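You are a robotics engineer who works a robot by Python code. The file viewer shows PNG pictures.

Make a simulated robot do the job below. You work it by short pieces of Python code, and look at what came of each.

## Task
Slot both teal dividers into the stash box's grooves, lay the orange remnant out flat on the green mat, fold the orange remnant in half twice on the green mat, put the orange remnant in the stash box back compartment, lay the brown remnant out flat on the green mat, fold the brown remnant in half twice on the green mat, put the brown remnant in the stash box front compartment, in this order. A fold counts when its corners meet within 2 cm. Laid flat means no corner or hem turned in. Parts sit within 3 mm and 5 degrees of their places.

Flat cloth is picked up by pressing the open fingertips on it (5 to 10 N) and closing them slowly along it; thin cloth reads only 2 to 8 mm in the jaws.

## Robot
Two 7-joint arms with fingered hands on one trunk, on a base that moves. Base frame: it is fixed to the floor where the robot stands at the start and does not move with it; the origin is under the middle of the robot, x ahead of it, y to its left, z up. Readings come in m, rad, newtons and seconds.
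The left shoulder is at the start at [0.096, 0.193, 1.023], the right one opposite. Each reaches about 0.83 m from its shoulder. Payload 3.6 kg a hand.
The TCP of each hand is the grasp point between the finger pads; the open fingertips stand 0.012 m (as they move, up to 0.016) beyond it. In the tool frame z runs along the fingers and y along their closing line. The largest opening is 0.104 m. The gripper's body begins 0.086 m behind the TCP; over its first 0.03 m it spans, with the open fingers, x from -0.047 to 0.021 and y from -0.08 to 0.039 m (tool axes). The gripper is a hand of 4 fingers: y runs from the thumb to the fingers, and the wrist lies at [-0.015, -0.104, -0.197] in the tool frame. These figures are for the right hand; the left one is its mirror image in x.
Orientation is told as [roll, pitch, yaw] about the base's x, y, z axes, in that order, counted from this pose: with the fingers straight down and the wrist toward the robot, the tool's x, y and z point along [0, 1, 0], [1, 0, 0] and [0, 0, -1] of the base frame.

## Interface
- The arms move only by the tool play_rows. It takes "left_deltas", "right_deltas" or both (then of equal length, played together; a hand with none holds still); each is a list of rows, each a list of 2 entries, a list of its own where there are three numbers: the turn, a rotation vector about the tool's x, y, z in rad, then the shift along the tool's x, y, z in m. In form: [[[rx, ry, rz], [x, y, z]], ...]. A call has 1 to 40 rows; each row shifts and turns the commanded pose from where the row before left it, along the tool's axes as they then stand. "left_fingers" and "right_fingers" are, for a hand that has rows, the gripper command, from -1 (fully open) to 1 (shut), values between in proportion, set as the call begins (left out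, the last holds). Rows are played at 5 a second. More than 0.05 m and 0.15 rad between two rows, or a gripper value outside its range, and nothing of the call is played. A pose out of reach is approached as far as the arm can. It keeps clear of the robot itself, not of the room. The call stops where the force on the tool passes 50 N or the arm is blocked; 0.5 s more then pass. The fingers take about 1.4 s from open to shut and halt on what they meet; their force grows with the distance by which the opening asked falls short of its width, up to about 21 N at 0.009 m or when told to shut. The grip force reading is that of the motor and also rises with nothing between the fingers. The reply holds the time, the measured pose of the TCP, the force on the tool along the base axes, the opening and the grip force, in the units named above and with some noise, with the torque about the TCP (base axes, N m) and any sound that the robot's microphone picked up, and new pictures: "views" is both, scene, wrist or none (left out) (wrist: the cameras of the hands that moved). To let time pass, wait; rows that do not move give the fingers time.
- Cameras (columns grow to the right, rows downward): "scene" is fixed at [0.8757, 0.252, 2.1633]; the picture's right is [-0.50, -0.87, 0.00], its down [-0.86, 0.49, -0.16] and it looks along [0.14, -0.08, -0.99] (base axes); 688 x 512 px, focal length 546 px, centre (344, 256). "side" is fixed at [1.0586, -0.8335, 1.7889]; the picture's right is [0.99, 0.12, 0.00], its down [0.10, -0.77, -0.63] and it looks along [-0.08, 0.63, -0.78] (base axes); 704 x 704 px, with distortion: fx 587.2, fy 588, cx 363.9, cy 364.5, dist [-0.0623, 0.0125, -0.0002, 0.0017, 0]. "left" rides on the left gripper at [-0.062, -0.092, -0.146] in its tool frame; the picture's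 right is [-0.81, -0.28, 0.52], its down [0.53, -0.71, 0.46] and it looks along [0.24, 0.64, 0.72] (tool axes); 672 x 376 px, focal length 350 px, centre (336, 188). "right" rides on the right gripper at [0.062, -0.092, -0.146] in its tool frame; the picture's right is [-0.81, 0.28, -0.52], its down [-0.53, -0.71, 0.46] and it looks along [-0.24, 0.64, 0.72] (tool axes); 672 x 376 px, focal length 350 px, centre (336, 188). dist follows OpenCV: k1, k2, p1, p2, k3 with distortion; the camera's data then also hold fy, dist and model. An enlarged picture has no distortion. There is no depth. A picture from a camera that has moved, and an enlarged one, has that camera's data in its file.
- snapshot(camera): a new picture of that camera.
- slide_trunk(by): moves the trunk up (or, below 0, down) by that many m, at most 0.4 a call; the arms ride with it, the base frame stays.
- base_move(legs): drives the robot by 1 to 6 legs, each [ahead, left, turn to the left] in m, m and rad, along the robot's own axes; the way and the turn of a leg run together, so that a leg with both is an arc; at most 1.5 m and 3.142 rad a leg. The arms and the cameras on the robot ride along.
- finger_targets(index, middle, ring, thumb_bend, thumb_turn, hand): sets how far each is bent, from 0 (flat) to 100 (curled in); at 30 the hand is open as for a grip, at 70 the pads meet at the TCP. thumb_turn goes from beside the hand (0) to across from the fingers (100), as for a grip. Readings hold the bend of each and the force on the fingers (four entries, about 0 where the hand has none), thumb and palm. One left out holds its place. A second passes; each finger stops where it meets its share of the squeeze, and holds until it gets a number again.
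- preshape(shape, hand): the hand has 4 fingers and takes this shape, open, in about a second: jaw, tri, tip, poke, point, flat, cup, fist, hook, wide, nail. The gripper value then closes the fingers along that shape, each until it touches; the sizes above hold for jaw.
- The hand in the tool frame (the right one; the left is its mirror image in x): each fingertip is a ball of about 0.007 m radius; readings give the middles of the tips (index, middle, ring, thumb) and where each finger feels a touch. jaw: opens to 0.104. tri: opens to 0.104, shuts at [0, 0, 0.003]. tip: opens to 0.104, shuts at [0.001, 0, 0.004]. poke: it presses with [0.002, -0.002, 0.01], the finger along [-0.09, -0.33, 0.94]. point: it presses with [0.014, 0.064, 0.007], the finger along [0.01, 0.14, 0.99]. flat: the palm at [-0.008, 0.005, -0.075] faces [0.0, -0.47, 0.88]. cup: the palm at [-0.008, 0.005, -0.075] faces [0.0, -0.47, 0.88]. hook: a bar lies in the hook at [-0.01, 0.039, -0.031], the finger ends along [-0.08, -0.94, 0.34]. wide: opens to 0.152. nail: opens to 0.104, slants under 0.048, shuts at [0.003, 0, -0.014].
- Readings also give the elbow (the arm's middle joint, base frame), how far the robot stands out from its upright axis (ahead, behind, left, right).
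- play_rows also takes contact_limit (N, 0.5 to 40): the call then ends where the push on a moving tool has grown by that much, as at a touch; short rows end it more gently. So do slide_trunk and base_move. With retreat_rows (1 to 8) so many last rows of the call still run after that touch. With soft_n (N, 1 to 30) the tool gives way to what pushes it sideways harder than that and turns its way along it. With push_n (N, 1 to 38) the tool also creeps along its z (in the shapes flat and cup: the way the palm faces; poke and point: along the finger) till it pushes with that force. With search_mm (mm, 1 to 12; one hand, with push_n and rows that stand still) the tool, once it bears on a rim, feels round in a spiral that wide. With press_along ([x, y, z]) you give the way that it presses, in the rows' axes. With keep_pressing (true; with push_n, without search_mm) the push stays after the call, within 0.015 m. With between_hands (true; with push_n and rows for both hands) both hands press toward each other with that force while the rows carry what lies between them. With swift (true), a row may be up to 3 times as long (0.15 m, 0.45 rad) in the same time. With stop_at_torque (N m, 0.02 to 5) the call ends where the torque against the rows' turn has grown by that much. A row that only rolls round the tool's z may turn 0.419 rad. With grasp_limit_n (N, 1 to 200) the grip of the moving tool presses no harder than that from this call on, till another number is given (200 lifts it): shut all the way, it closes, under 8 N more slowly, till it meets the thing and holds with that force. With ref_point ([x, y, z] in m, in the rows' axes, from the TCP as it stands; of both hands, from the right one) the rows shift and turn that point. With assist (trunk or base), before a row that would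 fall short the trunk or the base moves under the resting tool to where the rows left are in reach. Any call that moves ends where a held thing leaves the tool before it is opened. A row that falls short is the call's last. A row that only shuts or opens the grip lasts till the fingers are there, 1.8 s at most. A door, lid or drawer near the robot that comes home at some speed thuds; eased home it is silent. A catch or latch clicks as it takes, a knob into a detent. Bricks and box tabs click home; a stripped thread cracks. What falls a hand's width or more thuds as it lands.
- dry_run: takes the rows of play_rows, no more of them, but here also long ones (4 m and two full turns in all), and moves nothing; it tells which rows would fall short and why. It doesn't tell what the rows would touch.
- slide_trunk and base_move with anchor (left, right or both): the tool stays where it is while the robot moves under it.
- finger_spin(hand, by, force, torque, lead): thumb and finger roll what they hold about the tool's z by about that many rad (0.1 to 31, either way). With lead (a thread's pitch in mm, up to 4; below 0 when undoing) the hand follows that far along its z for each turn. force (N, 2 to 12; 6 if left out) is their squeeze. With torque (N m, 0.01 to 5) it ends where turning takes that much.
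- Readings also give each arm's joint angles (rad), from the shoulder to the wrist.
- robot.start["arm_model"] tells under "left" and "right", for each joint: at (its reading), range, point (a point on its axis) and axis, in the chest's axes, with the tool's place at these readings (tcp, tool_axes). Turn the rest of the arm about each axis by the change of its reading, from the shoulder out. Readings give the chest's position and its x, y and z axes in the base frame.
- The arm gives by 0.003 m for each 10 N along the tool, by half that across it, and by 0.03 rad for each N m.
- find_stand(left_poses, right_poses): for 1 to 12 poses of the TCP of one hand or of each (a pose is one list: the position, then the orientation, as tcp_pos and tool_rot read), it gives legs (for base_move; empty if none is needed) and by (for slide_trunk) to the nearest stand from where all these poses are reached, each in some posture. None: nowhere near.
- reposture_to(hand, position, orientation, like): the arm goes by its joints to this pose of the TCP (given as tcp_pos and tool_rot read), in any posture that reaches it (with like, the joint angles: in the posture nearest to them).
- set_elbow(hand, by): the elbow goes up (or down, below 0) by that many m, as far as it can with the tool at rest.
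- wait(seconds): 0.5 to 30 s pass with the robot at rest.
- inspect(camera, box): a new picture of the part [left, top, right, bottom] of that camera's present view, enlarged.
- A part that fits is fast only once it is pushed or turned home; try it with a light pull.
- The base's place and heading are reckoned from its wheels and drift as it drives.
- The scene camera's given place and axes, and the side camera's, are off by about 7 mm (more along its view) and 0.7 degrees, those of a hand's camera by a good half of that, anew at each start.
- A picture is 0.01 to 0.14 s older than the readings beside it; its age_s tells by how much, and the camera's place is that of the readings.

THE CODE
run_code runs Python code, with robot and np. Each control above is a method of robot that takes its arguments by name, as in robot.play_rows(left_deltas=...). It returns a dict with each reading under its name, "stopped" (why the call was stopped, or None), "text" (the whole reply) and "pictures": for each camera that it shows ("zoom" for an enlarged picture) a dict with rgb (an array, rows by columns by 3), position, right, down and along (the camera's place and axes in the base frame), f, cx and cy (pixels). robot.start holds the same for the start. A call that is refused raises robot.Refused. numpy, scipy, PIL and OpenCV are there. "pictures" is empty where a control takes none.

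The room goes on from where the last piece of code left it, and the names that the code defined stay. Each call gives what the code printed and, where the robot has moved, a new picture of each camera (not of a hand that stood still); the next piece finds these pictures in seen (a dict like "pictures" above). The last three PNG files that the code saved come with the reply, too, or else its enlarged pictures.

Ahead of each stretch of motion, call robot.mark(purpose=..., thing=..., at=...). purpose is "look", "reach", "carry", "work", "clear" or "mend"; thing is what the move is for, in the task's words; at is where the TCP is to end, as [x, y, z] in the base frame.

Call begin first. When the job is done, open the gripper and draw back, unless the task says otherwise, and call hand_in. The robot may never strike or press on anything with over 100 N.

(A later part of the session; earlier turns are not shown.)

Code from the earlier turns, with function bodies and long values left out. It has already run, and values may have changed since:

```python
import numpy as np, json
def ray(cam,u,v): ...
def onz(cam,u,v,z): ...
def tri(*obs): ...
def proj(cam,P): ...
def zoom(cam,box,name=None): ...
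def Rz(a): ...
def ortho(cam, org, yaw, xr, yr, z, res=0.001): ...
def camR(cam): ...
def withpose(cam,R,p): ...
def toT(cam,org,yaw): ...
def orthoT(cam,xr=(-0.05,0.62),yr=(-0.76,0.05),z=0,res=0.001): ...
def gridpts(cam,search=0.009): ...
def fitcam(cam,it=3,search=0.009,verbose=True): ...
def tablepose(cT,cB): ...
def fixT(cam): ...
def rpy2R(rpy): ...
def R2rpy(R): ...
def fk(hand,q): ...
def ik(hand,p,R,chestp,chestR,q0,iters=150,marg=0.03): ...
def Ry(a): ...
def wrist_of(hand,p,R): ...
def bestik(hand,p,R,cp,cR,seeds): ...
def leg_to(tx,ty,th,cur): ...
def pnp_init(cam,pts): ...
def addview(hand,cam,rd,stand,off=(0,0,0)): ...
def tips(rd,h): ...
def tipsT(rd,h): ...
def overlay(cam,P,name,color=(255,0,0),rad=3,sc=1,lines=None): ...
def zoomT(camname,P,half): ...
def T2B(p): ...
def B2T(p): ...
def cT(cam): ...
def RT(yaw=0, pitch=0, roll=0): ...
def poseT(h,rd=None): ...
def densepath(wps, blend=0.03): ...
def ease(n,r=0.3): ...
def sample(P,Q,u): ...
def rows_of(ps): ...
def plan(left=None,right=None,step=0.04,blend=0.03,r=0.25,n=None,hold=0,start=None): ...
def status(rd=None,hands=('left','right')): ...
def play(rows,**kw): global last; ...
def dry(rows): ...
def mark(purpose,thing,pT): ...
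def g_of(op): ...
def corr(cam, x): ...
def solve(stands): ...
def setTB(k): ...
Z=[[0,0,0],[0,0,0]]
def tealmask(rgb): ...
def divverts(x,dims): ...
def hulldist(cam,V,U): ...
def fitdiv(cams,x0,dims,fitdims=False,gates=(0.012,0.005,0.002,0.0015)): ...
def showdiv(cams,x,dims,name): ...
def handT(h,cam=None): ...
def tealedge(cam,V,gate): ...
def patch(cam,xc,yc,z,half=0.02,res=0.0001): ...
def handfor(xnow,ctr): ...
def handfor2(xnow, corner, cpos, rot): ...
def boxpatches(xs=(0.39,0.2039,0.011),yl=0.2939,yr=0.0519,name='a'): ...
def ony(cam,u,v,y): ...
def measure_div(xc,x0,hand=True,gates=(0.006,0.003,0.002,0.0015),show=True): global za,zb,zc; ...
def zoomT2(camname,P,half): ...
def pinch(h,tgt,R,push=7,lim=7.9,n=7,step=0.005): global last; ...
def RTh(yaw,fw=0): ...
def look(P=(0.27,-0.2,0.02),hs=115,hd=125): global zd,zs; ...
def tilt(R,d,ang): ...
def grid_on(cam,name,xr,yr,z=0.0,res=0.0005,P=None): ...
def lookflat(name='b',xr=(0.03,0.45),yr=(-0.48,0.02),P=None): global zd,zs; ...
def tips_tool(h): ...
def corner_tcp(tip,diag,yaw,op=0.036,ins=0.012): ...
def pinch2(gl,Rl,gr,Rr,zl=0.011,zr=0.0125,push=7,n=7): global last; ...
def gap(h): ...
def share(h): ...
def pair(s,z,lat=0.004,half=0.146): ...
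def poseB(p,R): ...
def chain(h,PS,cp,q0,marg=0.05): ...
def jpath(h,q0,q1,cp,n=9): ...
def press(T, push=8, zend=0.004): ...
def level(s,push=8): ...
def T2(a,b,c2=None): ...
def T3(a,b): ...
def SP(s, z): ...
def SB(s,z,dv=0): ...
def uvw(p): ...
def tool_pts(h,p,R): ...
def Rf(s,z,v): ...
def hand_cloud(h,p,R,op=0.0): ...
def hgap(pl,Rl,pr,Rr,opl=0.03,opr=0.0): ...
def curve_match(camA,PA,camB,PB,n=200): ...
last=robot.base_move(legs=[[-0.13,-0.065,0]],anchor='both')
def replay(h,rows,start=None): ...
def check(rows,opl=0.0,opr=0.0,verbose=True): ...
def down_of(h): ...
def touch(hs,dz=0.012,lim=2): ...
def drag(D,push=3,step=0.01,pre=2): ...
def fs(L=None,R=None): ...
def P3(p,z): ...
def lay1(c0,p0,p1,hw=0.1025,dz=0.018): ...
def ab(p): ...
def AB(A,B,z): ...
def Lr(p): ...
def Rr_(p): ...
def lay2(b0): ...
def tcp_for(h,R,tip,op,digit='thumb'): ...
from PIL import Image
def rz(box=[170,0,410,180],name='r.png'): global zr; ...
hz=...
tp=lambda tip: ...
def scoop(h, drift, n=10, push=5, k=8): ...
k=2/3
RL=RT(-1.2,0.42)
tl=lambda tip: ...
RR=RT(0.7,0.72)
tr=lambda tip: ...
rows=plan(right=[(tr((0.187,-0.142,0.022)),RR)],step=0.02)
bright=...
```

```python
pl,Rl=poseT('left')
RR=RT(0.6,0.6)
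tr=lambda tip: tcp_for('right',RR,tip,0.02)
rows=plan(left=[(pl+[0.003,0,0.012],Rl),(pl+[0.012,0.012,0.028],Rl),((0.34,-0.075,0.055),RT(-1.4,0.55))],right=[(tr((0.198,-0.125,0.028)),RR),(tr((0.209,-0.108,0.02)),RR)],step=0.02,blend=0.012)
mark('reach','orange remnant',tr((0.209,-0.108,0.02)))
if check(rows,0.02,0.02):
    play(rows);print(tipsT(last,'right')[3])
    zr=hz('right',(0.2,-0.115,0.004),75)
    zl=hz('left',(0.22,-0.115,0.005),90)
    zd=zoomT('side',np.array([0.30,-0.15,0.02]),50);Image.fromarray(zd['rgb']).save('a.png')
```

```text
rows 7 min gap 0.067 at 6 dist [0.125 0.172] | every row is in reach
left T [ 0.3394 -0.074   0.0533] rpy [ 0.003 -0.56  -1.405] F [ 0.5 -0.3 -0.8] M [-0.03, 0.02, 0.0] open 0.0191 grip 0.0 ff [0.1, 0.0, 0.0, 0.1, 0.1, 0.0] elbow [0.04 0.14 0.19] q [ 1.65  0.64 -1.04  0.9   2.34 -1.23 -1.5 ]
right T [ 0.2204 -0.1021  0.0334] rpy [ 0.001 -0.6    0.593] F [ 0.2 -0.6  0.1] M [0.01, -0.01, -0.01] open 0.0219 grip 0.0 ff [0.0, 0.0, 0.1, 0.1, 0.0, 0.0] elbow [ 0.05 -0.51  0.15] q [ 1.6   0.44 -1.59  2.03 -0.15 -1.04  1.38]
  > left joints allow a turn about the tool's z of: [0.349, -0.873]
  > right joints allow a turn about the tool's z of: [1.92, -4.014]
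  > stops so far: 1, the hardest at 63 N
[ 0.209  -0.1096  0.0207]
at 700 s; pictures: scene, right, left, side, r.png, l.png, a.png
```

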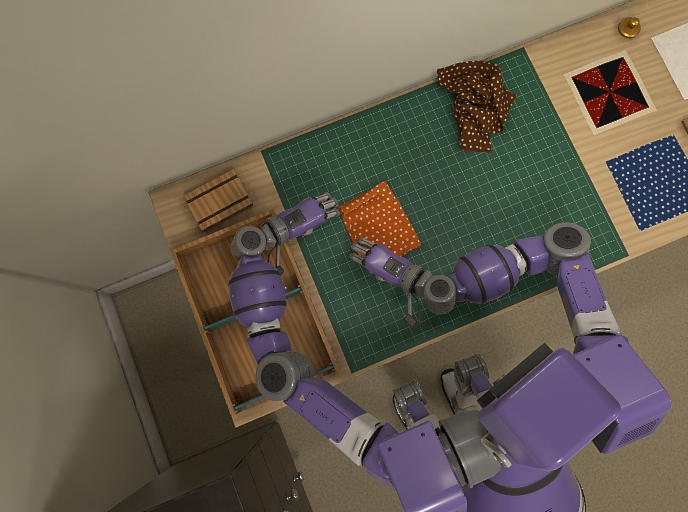

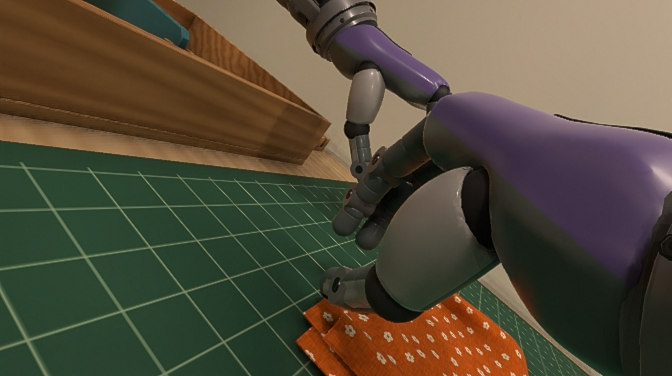

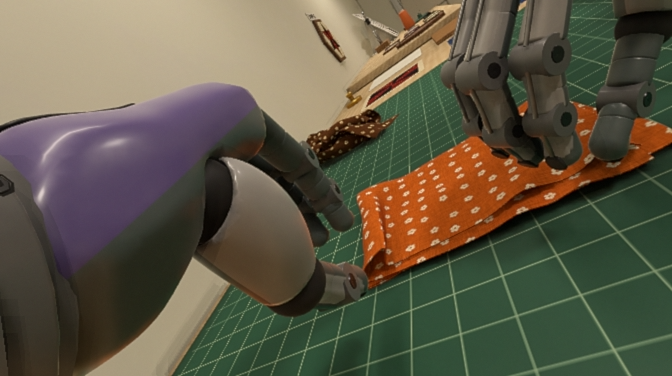

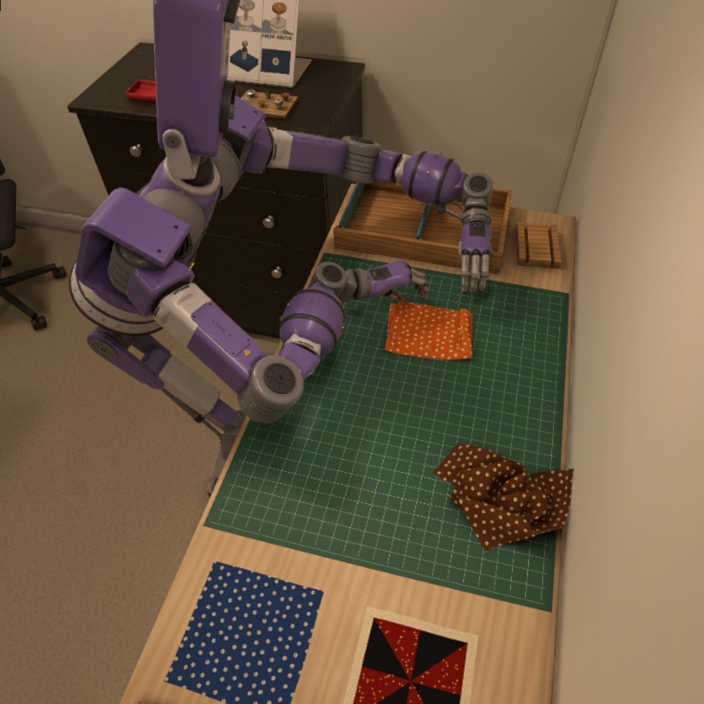

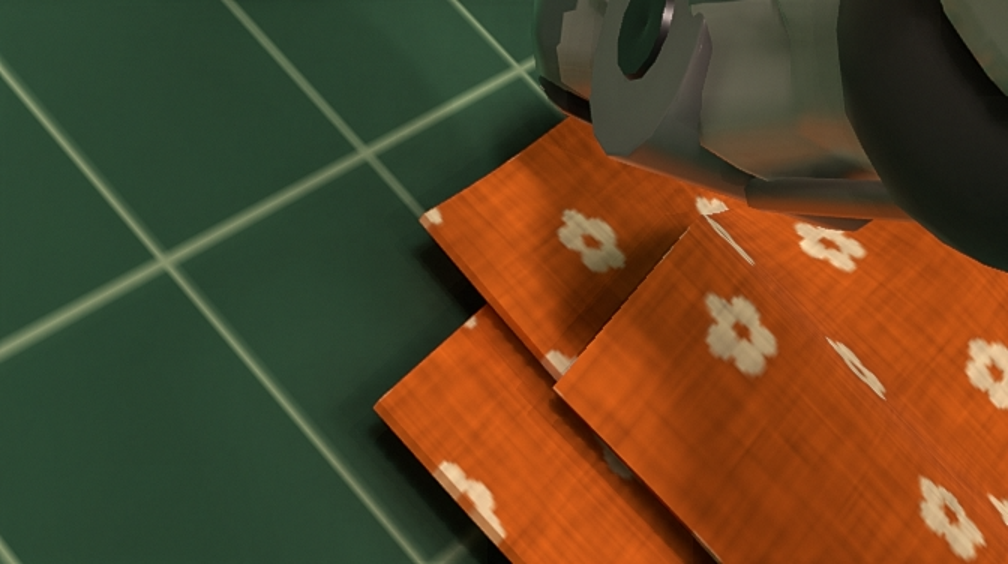

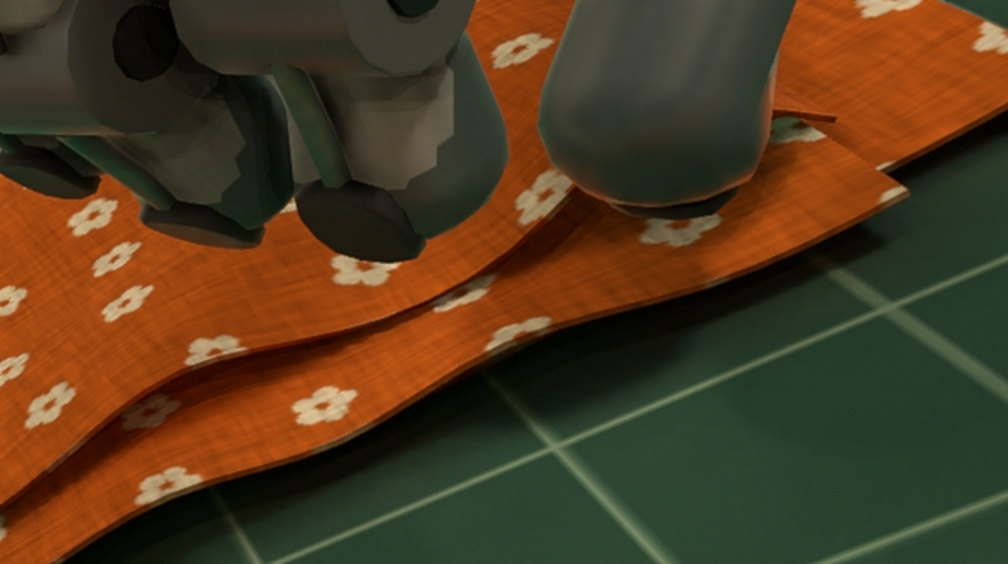

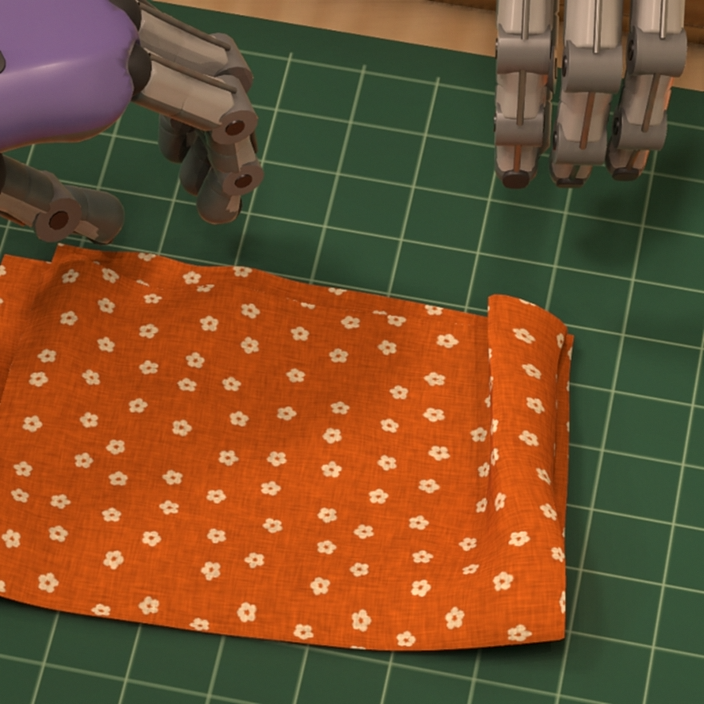

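```python
print('grid',tri((zl,888*k,309*k),(zr,366*k,153*k)))
print('IL',tri((zl,908*k,190*k),(zr,419*k,217*k)))
print('OL',tri((zl,836*k,118*k),(zr,554*k,388*k)))
print('IR',onz(zr,374*k,405*k,0.003),'IR hem',onz(zr,485*k,303*k,0.003))
print('IL flower',tri((zl,680*k,228*k),(zr,590*k,242*k)))
print('IL hem',[onz(zl,u*k,v*k,0.005) for u,v in[(712,285),(560,328),(350,440)]])
print('thumb in left cam',proj(zl,tipsT(last,'right')[3])*1.5)
```

```text
grid (array([ 0.2028, -0.0998,  0.0004]), [0.001, 0.001])
IL (array([ 0.1958, -0.1073,  0.0047]), [0.0008, 0.0008])
OL (array([ 0.1937, -0.122 ,  0.0048]), [0.001, 0.001])
IR [ 0.1818 -0.1159  0.003 ] IR hem [ 0.1985 -0.1148  0.003 ]
IL flower (array([ 0.2092, -0.1157,  0.0051]), [0.001, 0.001])
IL hem [array([ 0.211 , -0.1044,  0.005 ]), array([ 0.2217, -0.1076,  0.005 ]), array([ 0.2407, -0.1048,  0.005 ])]
thumb in left cam [[637.3822 106.5997]]
at 700 s; pictures: none, as the robot has not moved
```

```python
RR=RT(0.8,0.36)
tr=lambda tip: tcp_for('right',RR,tip,0.02)
mark('work','orange remnant',tr((0.195,-0.109,0.009)))
rows=plan(right=[(tr((0.208,-0.109,0.017)),RR)],step=0.02)
if check(rows,0.02,0.02):
    play(rows);print(tipsT(last,'right')[3])
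    touch(['right'],dz=0.014,lim=1.5);print(tipsT(last,'right')[3])
    drag({'right':(-0.013,0.0)},push=2,step=0.005,pre=1);print(tipsT(last,'right')[3])
    zr=hz('right',(0.19,-0.12,0.004),75)
    zl=hz('left',(0.21,-0.115,0.005),90)
    zd=zoomT('side',np.array([0.28,-0.15,0.02]),55);Image.fromarray(zd['rgb']).save('a.png')
```

```text
rows 7 min gap 0.054 at 6 dist [0.124 0.126] | every row is in reach
right T [ 0.2195 -0.0962  0.0245] rpy [ 0.001 -0.36   0.808] F [ 0.4 -0.5 -0.2] M [-0.01, 0.01, 0.0] open 0.0219 grip 0.0 ff [0.0, 0.1, 0.0, 0.0, 0.0, 0.0] elbow [ 0.08 -0.51  0.22] q [ 1.84  0.43 -1.68  1.93  0.36 -0.81  1.15]
  > right joints allow a turn about the tool's z of: [1.571, -2.618]
  > stops so far: 1, the hardest at 63 N
[ 0.2082 -0.1079  0.0153]
STOPPED: stopped in row 3 (right hand): the force on the tool changed by as much as was asked; the commanded pose now lies on the row's line, as far along as the tool got
right T [ 0.2192 -0.0952  0.0181] rpy [ 0.001 -0.36   0.806] F [ 0.5 -0.7  1. ] M [0.01, -0.02, 0.0] open 0.0205 grip 0.1 ff [0.0, 0.1, 0.1, 0.0, 1.0, 0.0] elbow [ 0.08 -0.51  0.21] q [ 1.82  0.43 -1.68  1.92  0.35 -0.8   1.15]
  > right_touch: [-, -, -, [0.0042, -0.0196, 0.0119]]
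  > right joints allow a turn about the tool's z of: [2.269, -2.618]
  > stops so far: 1, the hardest at 63 N
  > stopped in row 3 (right hand): the force on the tool changed by as much as was asked; the commanded pose now lies on the row's line, as far along as the tool got
[ 0.2085 -0.1063  0.0093]
right T [ 0.2064 -0.0969  0.0177] rpy [ 0.    -0.362  0.806] F [1.2 0.1 2.5] M [-0.06, 0.02, 0.02] open 0.0203 grip 0.0 ff [0.2, 0.0, 0.0, 0.0, 2.6, 0.0] elbow [ 0.07 -0.52  0.21] q [ 1.8   0.44 -1.68  1.96  0.32 -0.84  1.16]
  > right_touch: [-, -, -, [0.0037, -0.0198, 0.0119]]
  > right joints allow a turn about the tool's z of: [2.269, -2.618]
  > stops so far: 1, the hardest at 63 N
[ 0.1957 -0.108   0.0088]
at 705 s; pictures: scene, right, side, r.png, l.png, a.png
```

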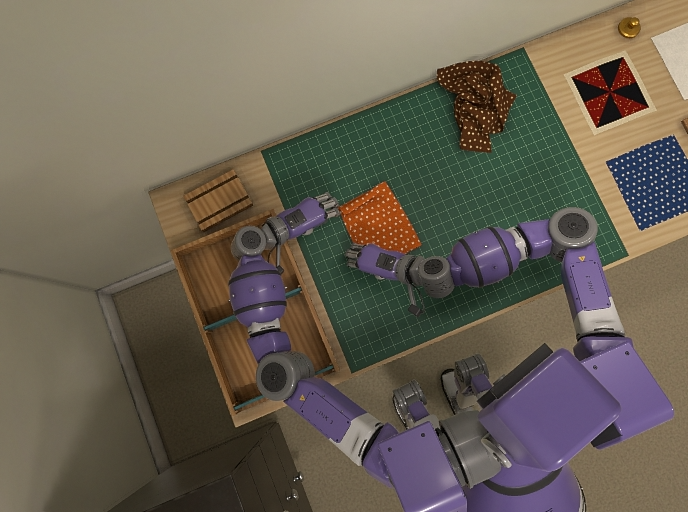

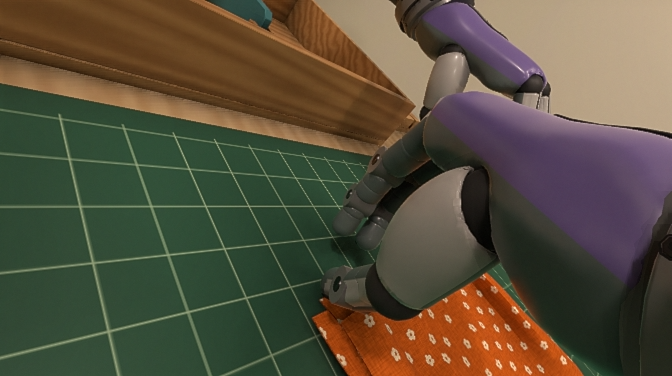

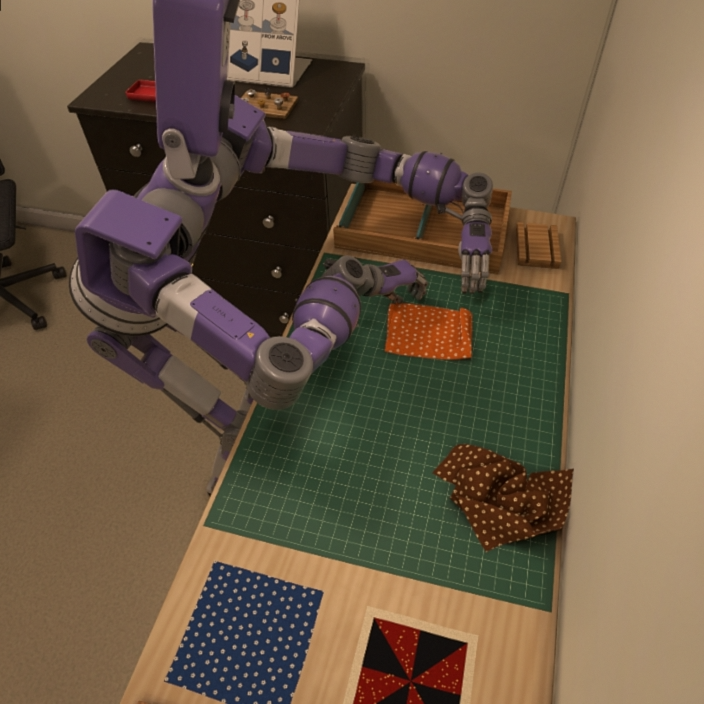

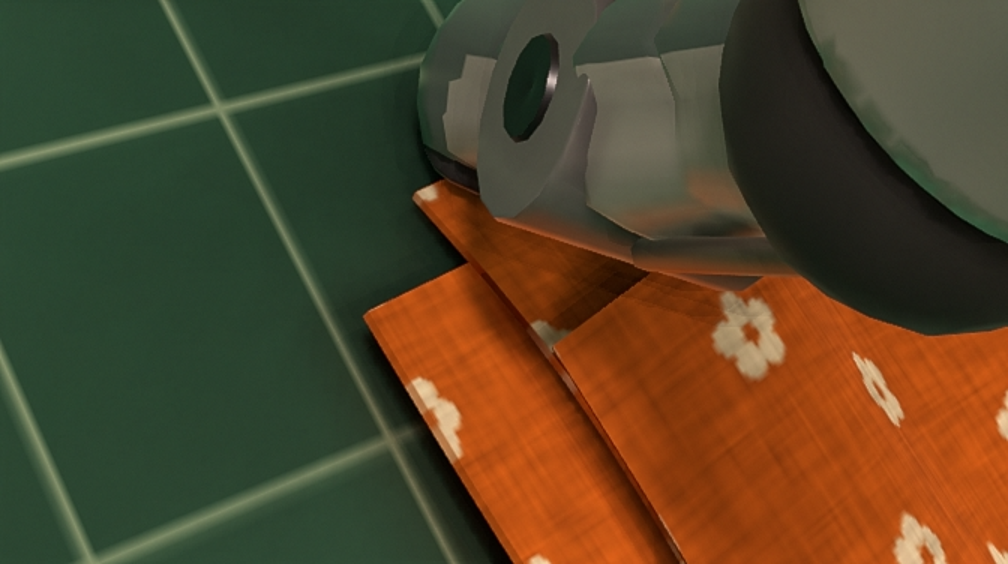

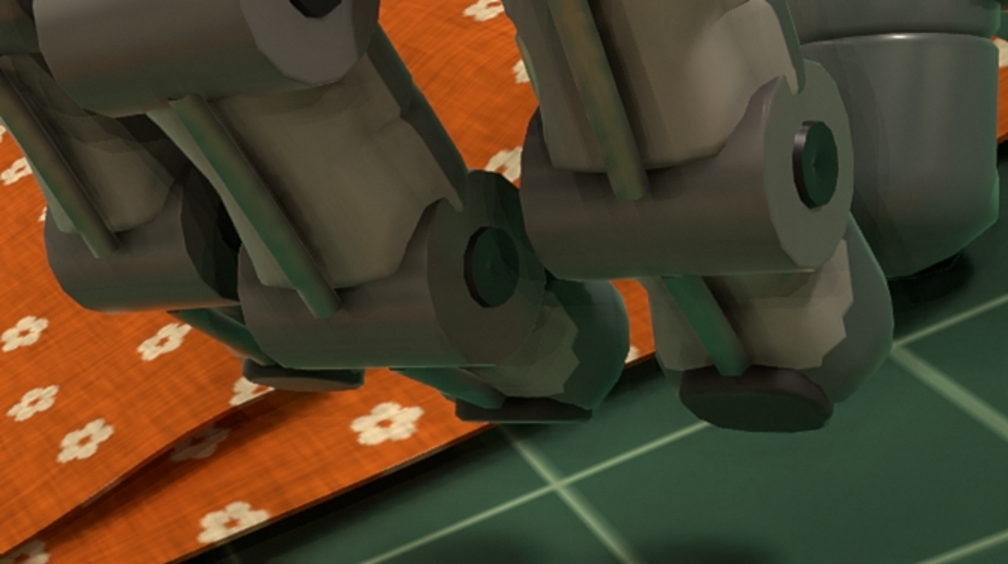

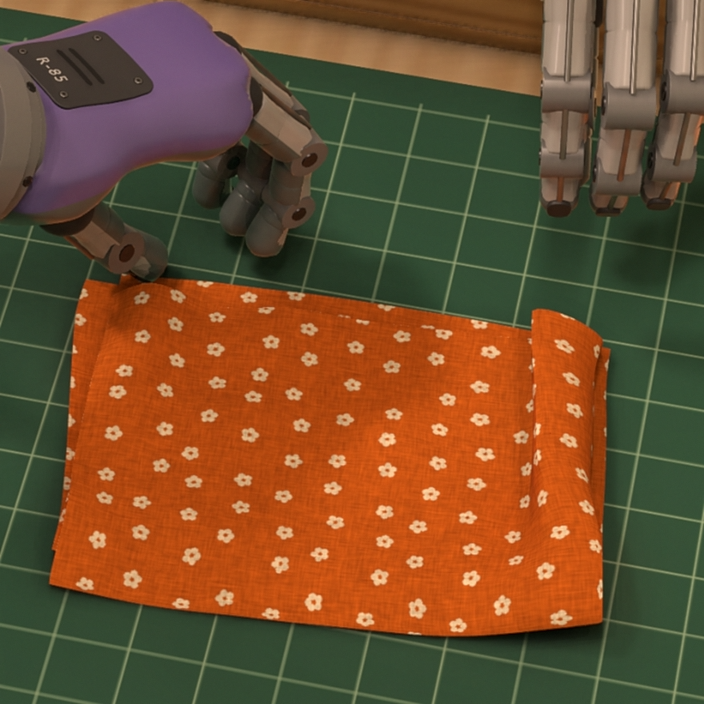

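```python
def cz(z,pts):
    for nm,(u,v,zz) in pts.items(): print(nm,np.round(onz(z,u*k,v*k,zz),4))
cz(zr,dict(IL=(414,195,0.002),OL=(553,348,0.006),IR=(364,315,0.003),g=(219,108,0),g2=(390,438,0)))
drag({'right':(-0.005,-0.005)},push=2.5,step=0.004,pre=0);print(tipsT(last,'right')[3])
zr=hz('right',(0.185,-0.12,0.004),75)
zd=zoomT('side',np.array([0.22,-0.14,0.02]),30);Image.fromarray(zd['rgb']).save('a.png')
```

```text
IL [ 0.1882 -0.1112  0.002 ]
OL [ 0.1886 -0.1255  0.006 ]
IR [ 0.1773 -0.1183  0.003 ]
g [ 0.1772 -0.1004  0.    ]
g2 [ 0.1773 -0.1255  0.    ]
right T [ 0.2017 -0.1013  0.0184] rpy [ 0.001 -0.36   0.807] F [1.  1.8 2.4] M [-0.03, 0.0, 0.01] open 0.0216 grip 0.0 ff [0.0, 0.0, 0.0, 0.1, 1.9, 0.0] elbow [ 0.07 -0.52  0.21] q [ 1.8   0.46 -1.67  1.99  0.31 -0.85  1.16]
  > right_touch: [-, -, -, [0.0048, -0.0205, 0.0122]]
  > right joints allow a turn about the tool's z of: [2.269, -2.793]
  > stops so far: 1, the hardest at 63 N
[ 0.1912 -0.1128  0.0088]
at 706 s; pictures: scene, right, side, r.png, a.png
```

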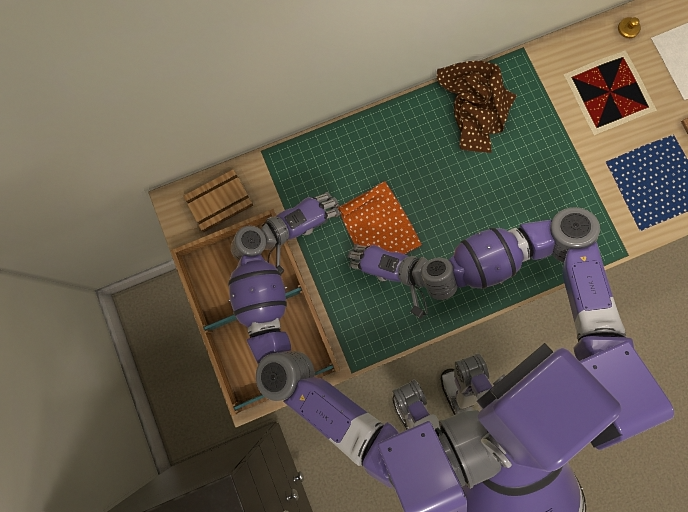

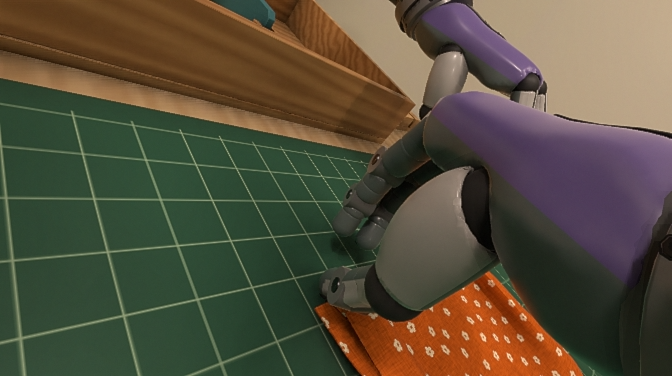

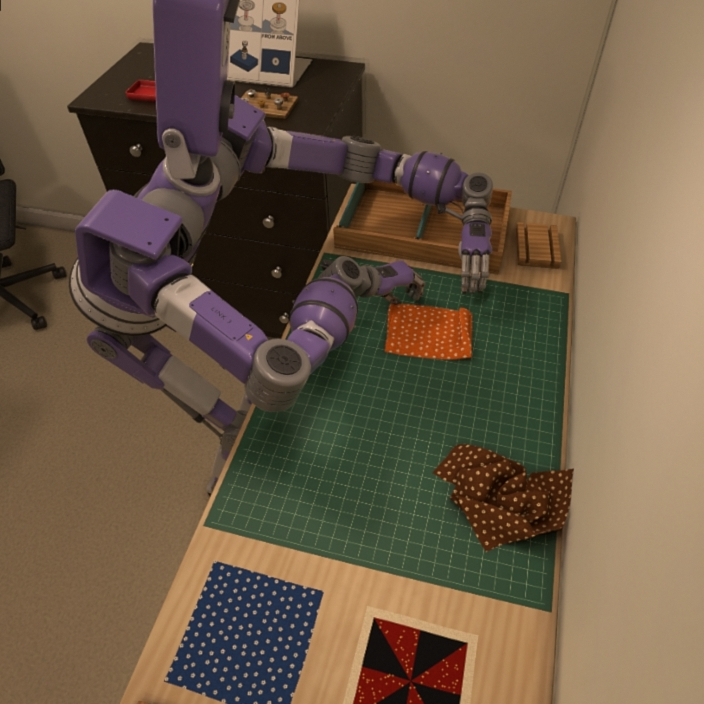

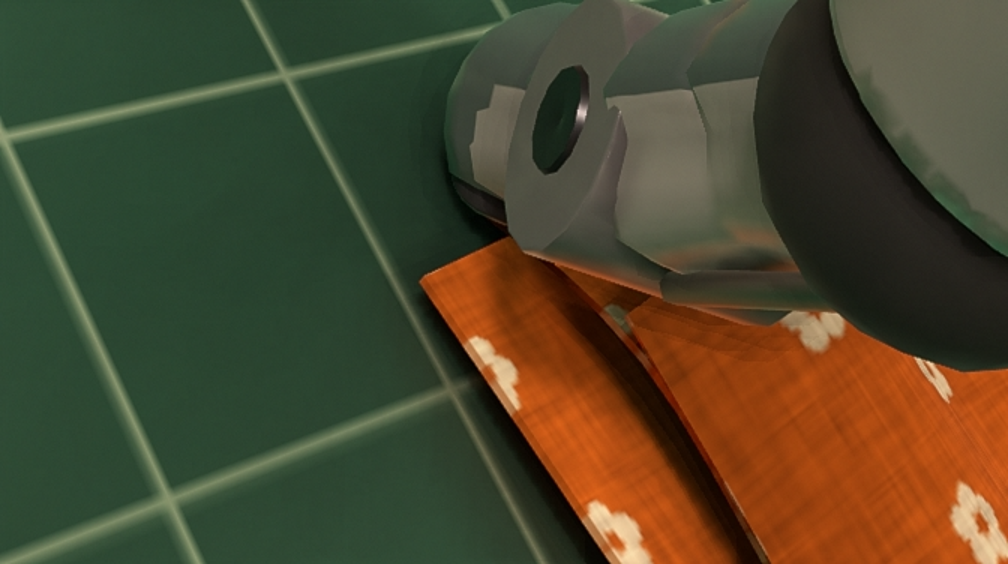

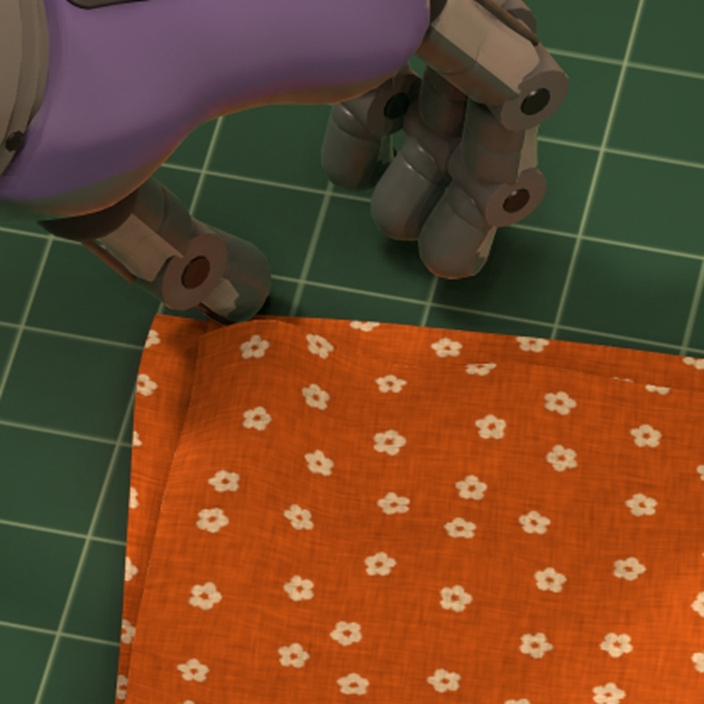

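```python
mark('clear','orange remnant',(0.18,-0.17,0.05))
pr,Rr=poseT('right')
rows=plan(right=[(pr+[0,0.002,0.022],Rr),((0.185,-0.175,0.048),RT(0.55,0.68))],step=0.025,blend=0.012)
if check(rows,0.02,0.02):
    play(rows)
    zr=hz('right',(0.185,-0.125,0.004),60);bright(zr,'r.png',0.7)
    zl=hz('left',(0.195,-0.12,0.005),55);bright(zl,'l.png',0.7)
    zs=zoomT('scene',np.array([0.21,-0.13,0.0]),25);Image.fromarray(zs['rgb']).save('b.png')
```

```text
rows 8 min gap 0.071 at 0 dist [0.143 0.184] | every row is in reach
right T [ 0.1847 -0.1761  0.0473] rpy [-0.002 -0.68   0.549] F [ 1.  -0.3  0.3] M [0.03, -0.01, -0.02] open 0.0212 grip 0.0 ff [0.0, 0.1, 0.0, 0.1, 0.0, 0.1] elbow [ 0.   -0.58  0.15] q [ 1.49  0.69 -1.58  2.3  -0.35 -1.08  1.42]
  > right joints allow a turn about the tool's z of: [1.92, -5.585]
  > stops so far: 1, the hardest at 63 N
at 707 s; pictures: scene, right, side, r.png, l.png, b.png
```

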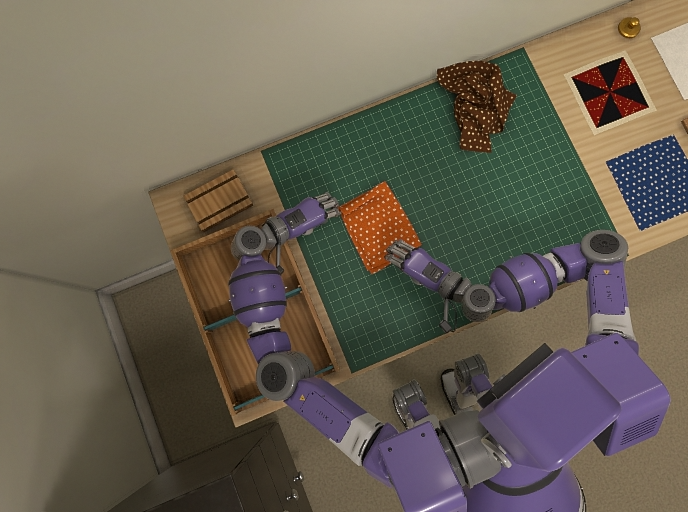

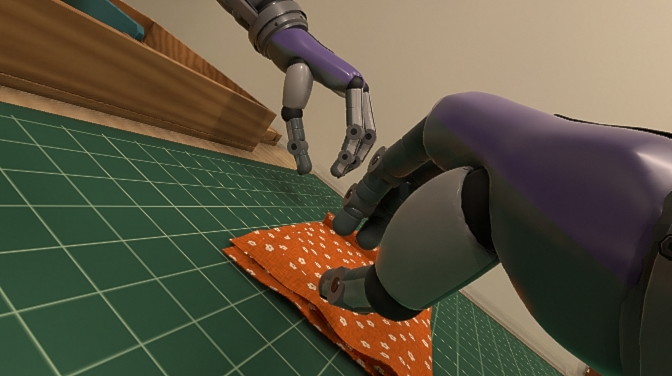

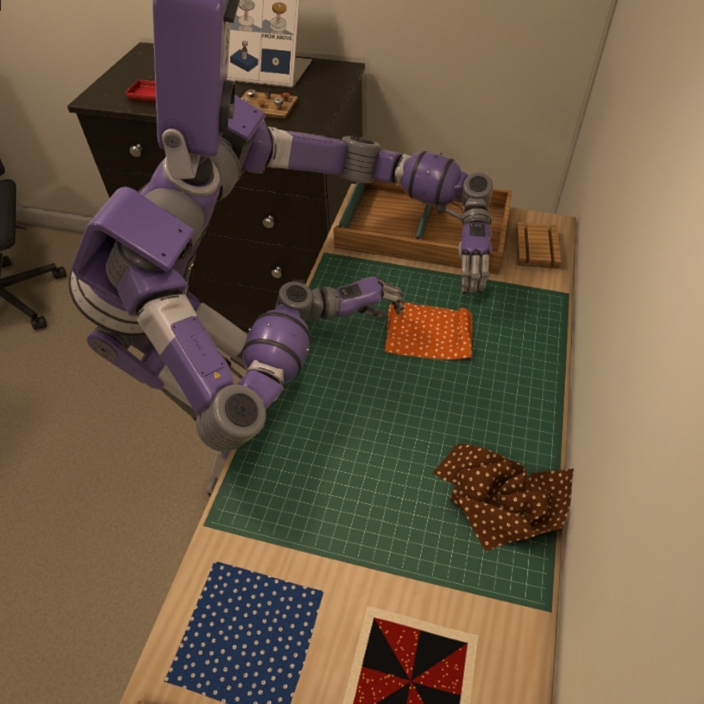

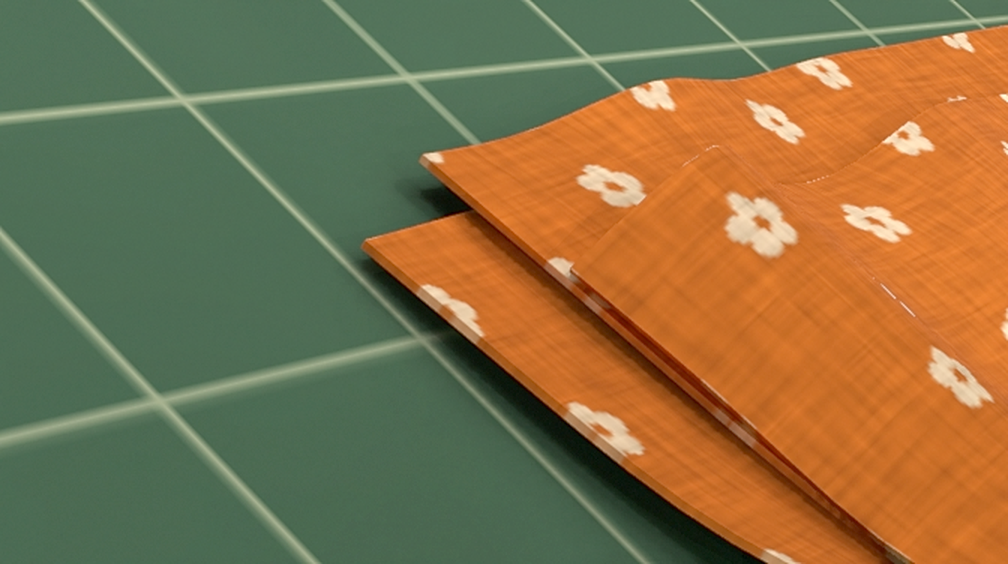

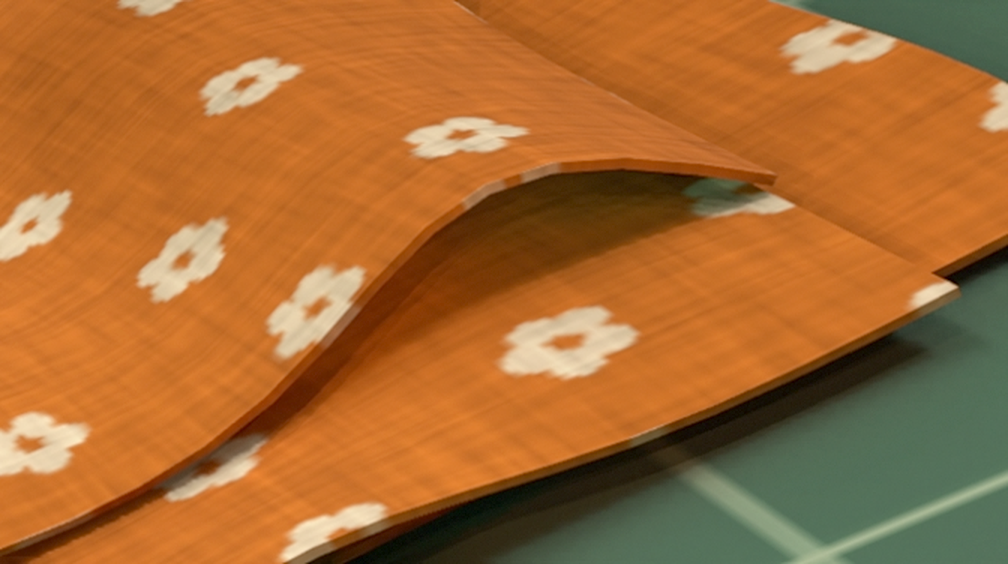

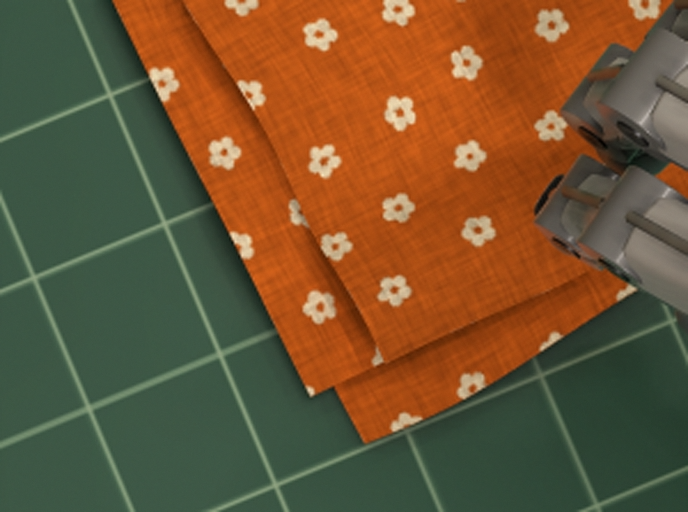

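```python
IL=tri((zr,419*k,159*k),(zl,958*k,291*k),(zs,310,397))[0]
OL=tri((zr,571*k,270*k),(zl,775*k,180*k),(zs,386,362))[0]
IR=tri((zr,362*k,244*k),(zs,364,443))[0]
print(IL,OL,IR,onz(zs,219,356,0),onz(zs,409,433,0))
print('IL-OL',np.linalg.norm(IL-OL),'IL-IR',np.linalg.norm(IL-IR),'OL-IR',np.linalg.norm(OL-IR))
zr=hz('right',(0.185,-0.16,0.004),110);bright(zr,'r.png',0.5)
```

```text
[ 0.189  -0.1124  0.0043] [ 0.1894 -0.1269  0.0059] [ 0.178  -0.1181  0.0026] [ 0.2029 -0.1011  0.    ] [ 0.1771 -0.1269  0.    ]
IL-OL 0.014618880616592137 IL-IR 0.012496662978611604 OL-IR 0.014784089429594027
at 707 s; pictures: r.png
```

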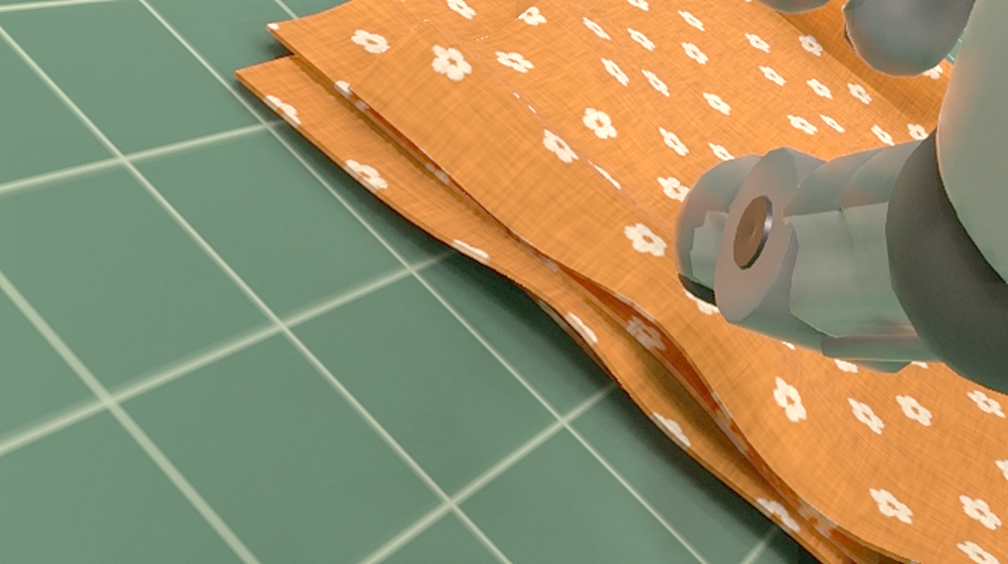

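```python
mark('look','orange remnant',(0.205,-0.30,0.045))
ok=False
for pe,Re in[((0.205,-0.30,0.04),RT(0.3,0.78)),((0.215,-0.30,0.04),RT(0.3,0.72)),((0.22,-0.295,0.045),RT(0.4,0.7))]:
    rows=plan(right=[((0.205,-0.24,0.055),RT(0.45,0.72)),(pe,Re)],step=0.03)
    if check(rows,0.02,0.02): ok=True;break
if ok:
    play(rows)
    zr=hz('right',(0.19,-0.22,0.008),90);bright(zr,'r.png',0.6)
    zr2=hz('right',(0.185,-0.145,0.004),60);bright(zr2,'r2.png',0.55)
    lookflat('b',xr=(0.14,0.41),yr=(-0.29,-0.07))
    bright(zr,'r.png',0.6);bright(zr2,'r2.png',0.55)
```

```text
rows 6 min gap 0.142 at 0 dist [0.189 0.263] | every row is in reach
right T [ 0.2037 -0.3004  0.0398] rpy [ 0.009 -0.782  0.299] F [0.2 0.2 0.3] M [-0.04, -0.02, 0.0] open 0.0212 grip 0.0 ff [0.0, 0.0, 0.1, 0.0, 0.0, 0.0] elbow [-0.06 -0.65  0.16] q [ 1.36  0.99 -1.55  2.34 -0.64 -1.08  1.66]
  > right joints allow a turn about the tool's z of: [2.269, -1.745]
  > stops so far: 1, the hardest at 63 N
at 709 s; pictures: scene, right, side, a.png, r.png, r2.png
```

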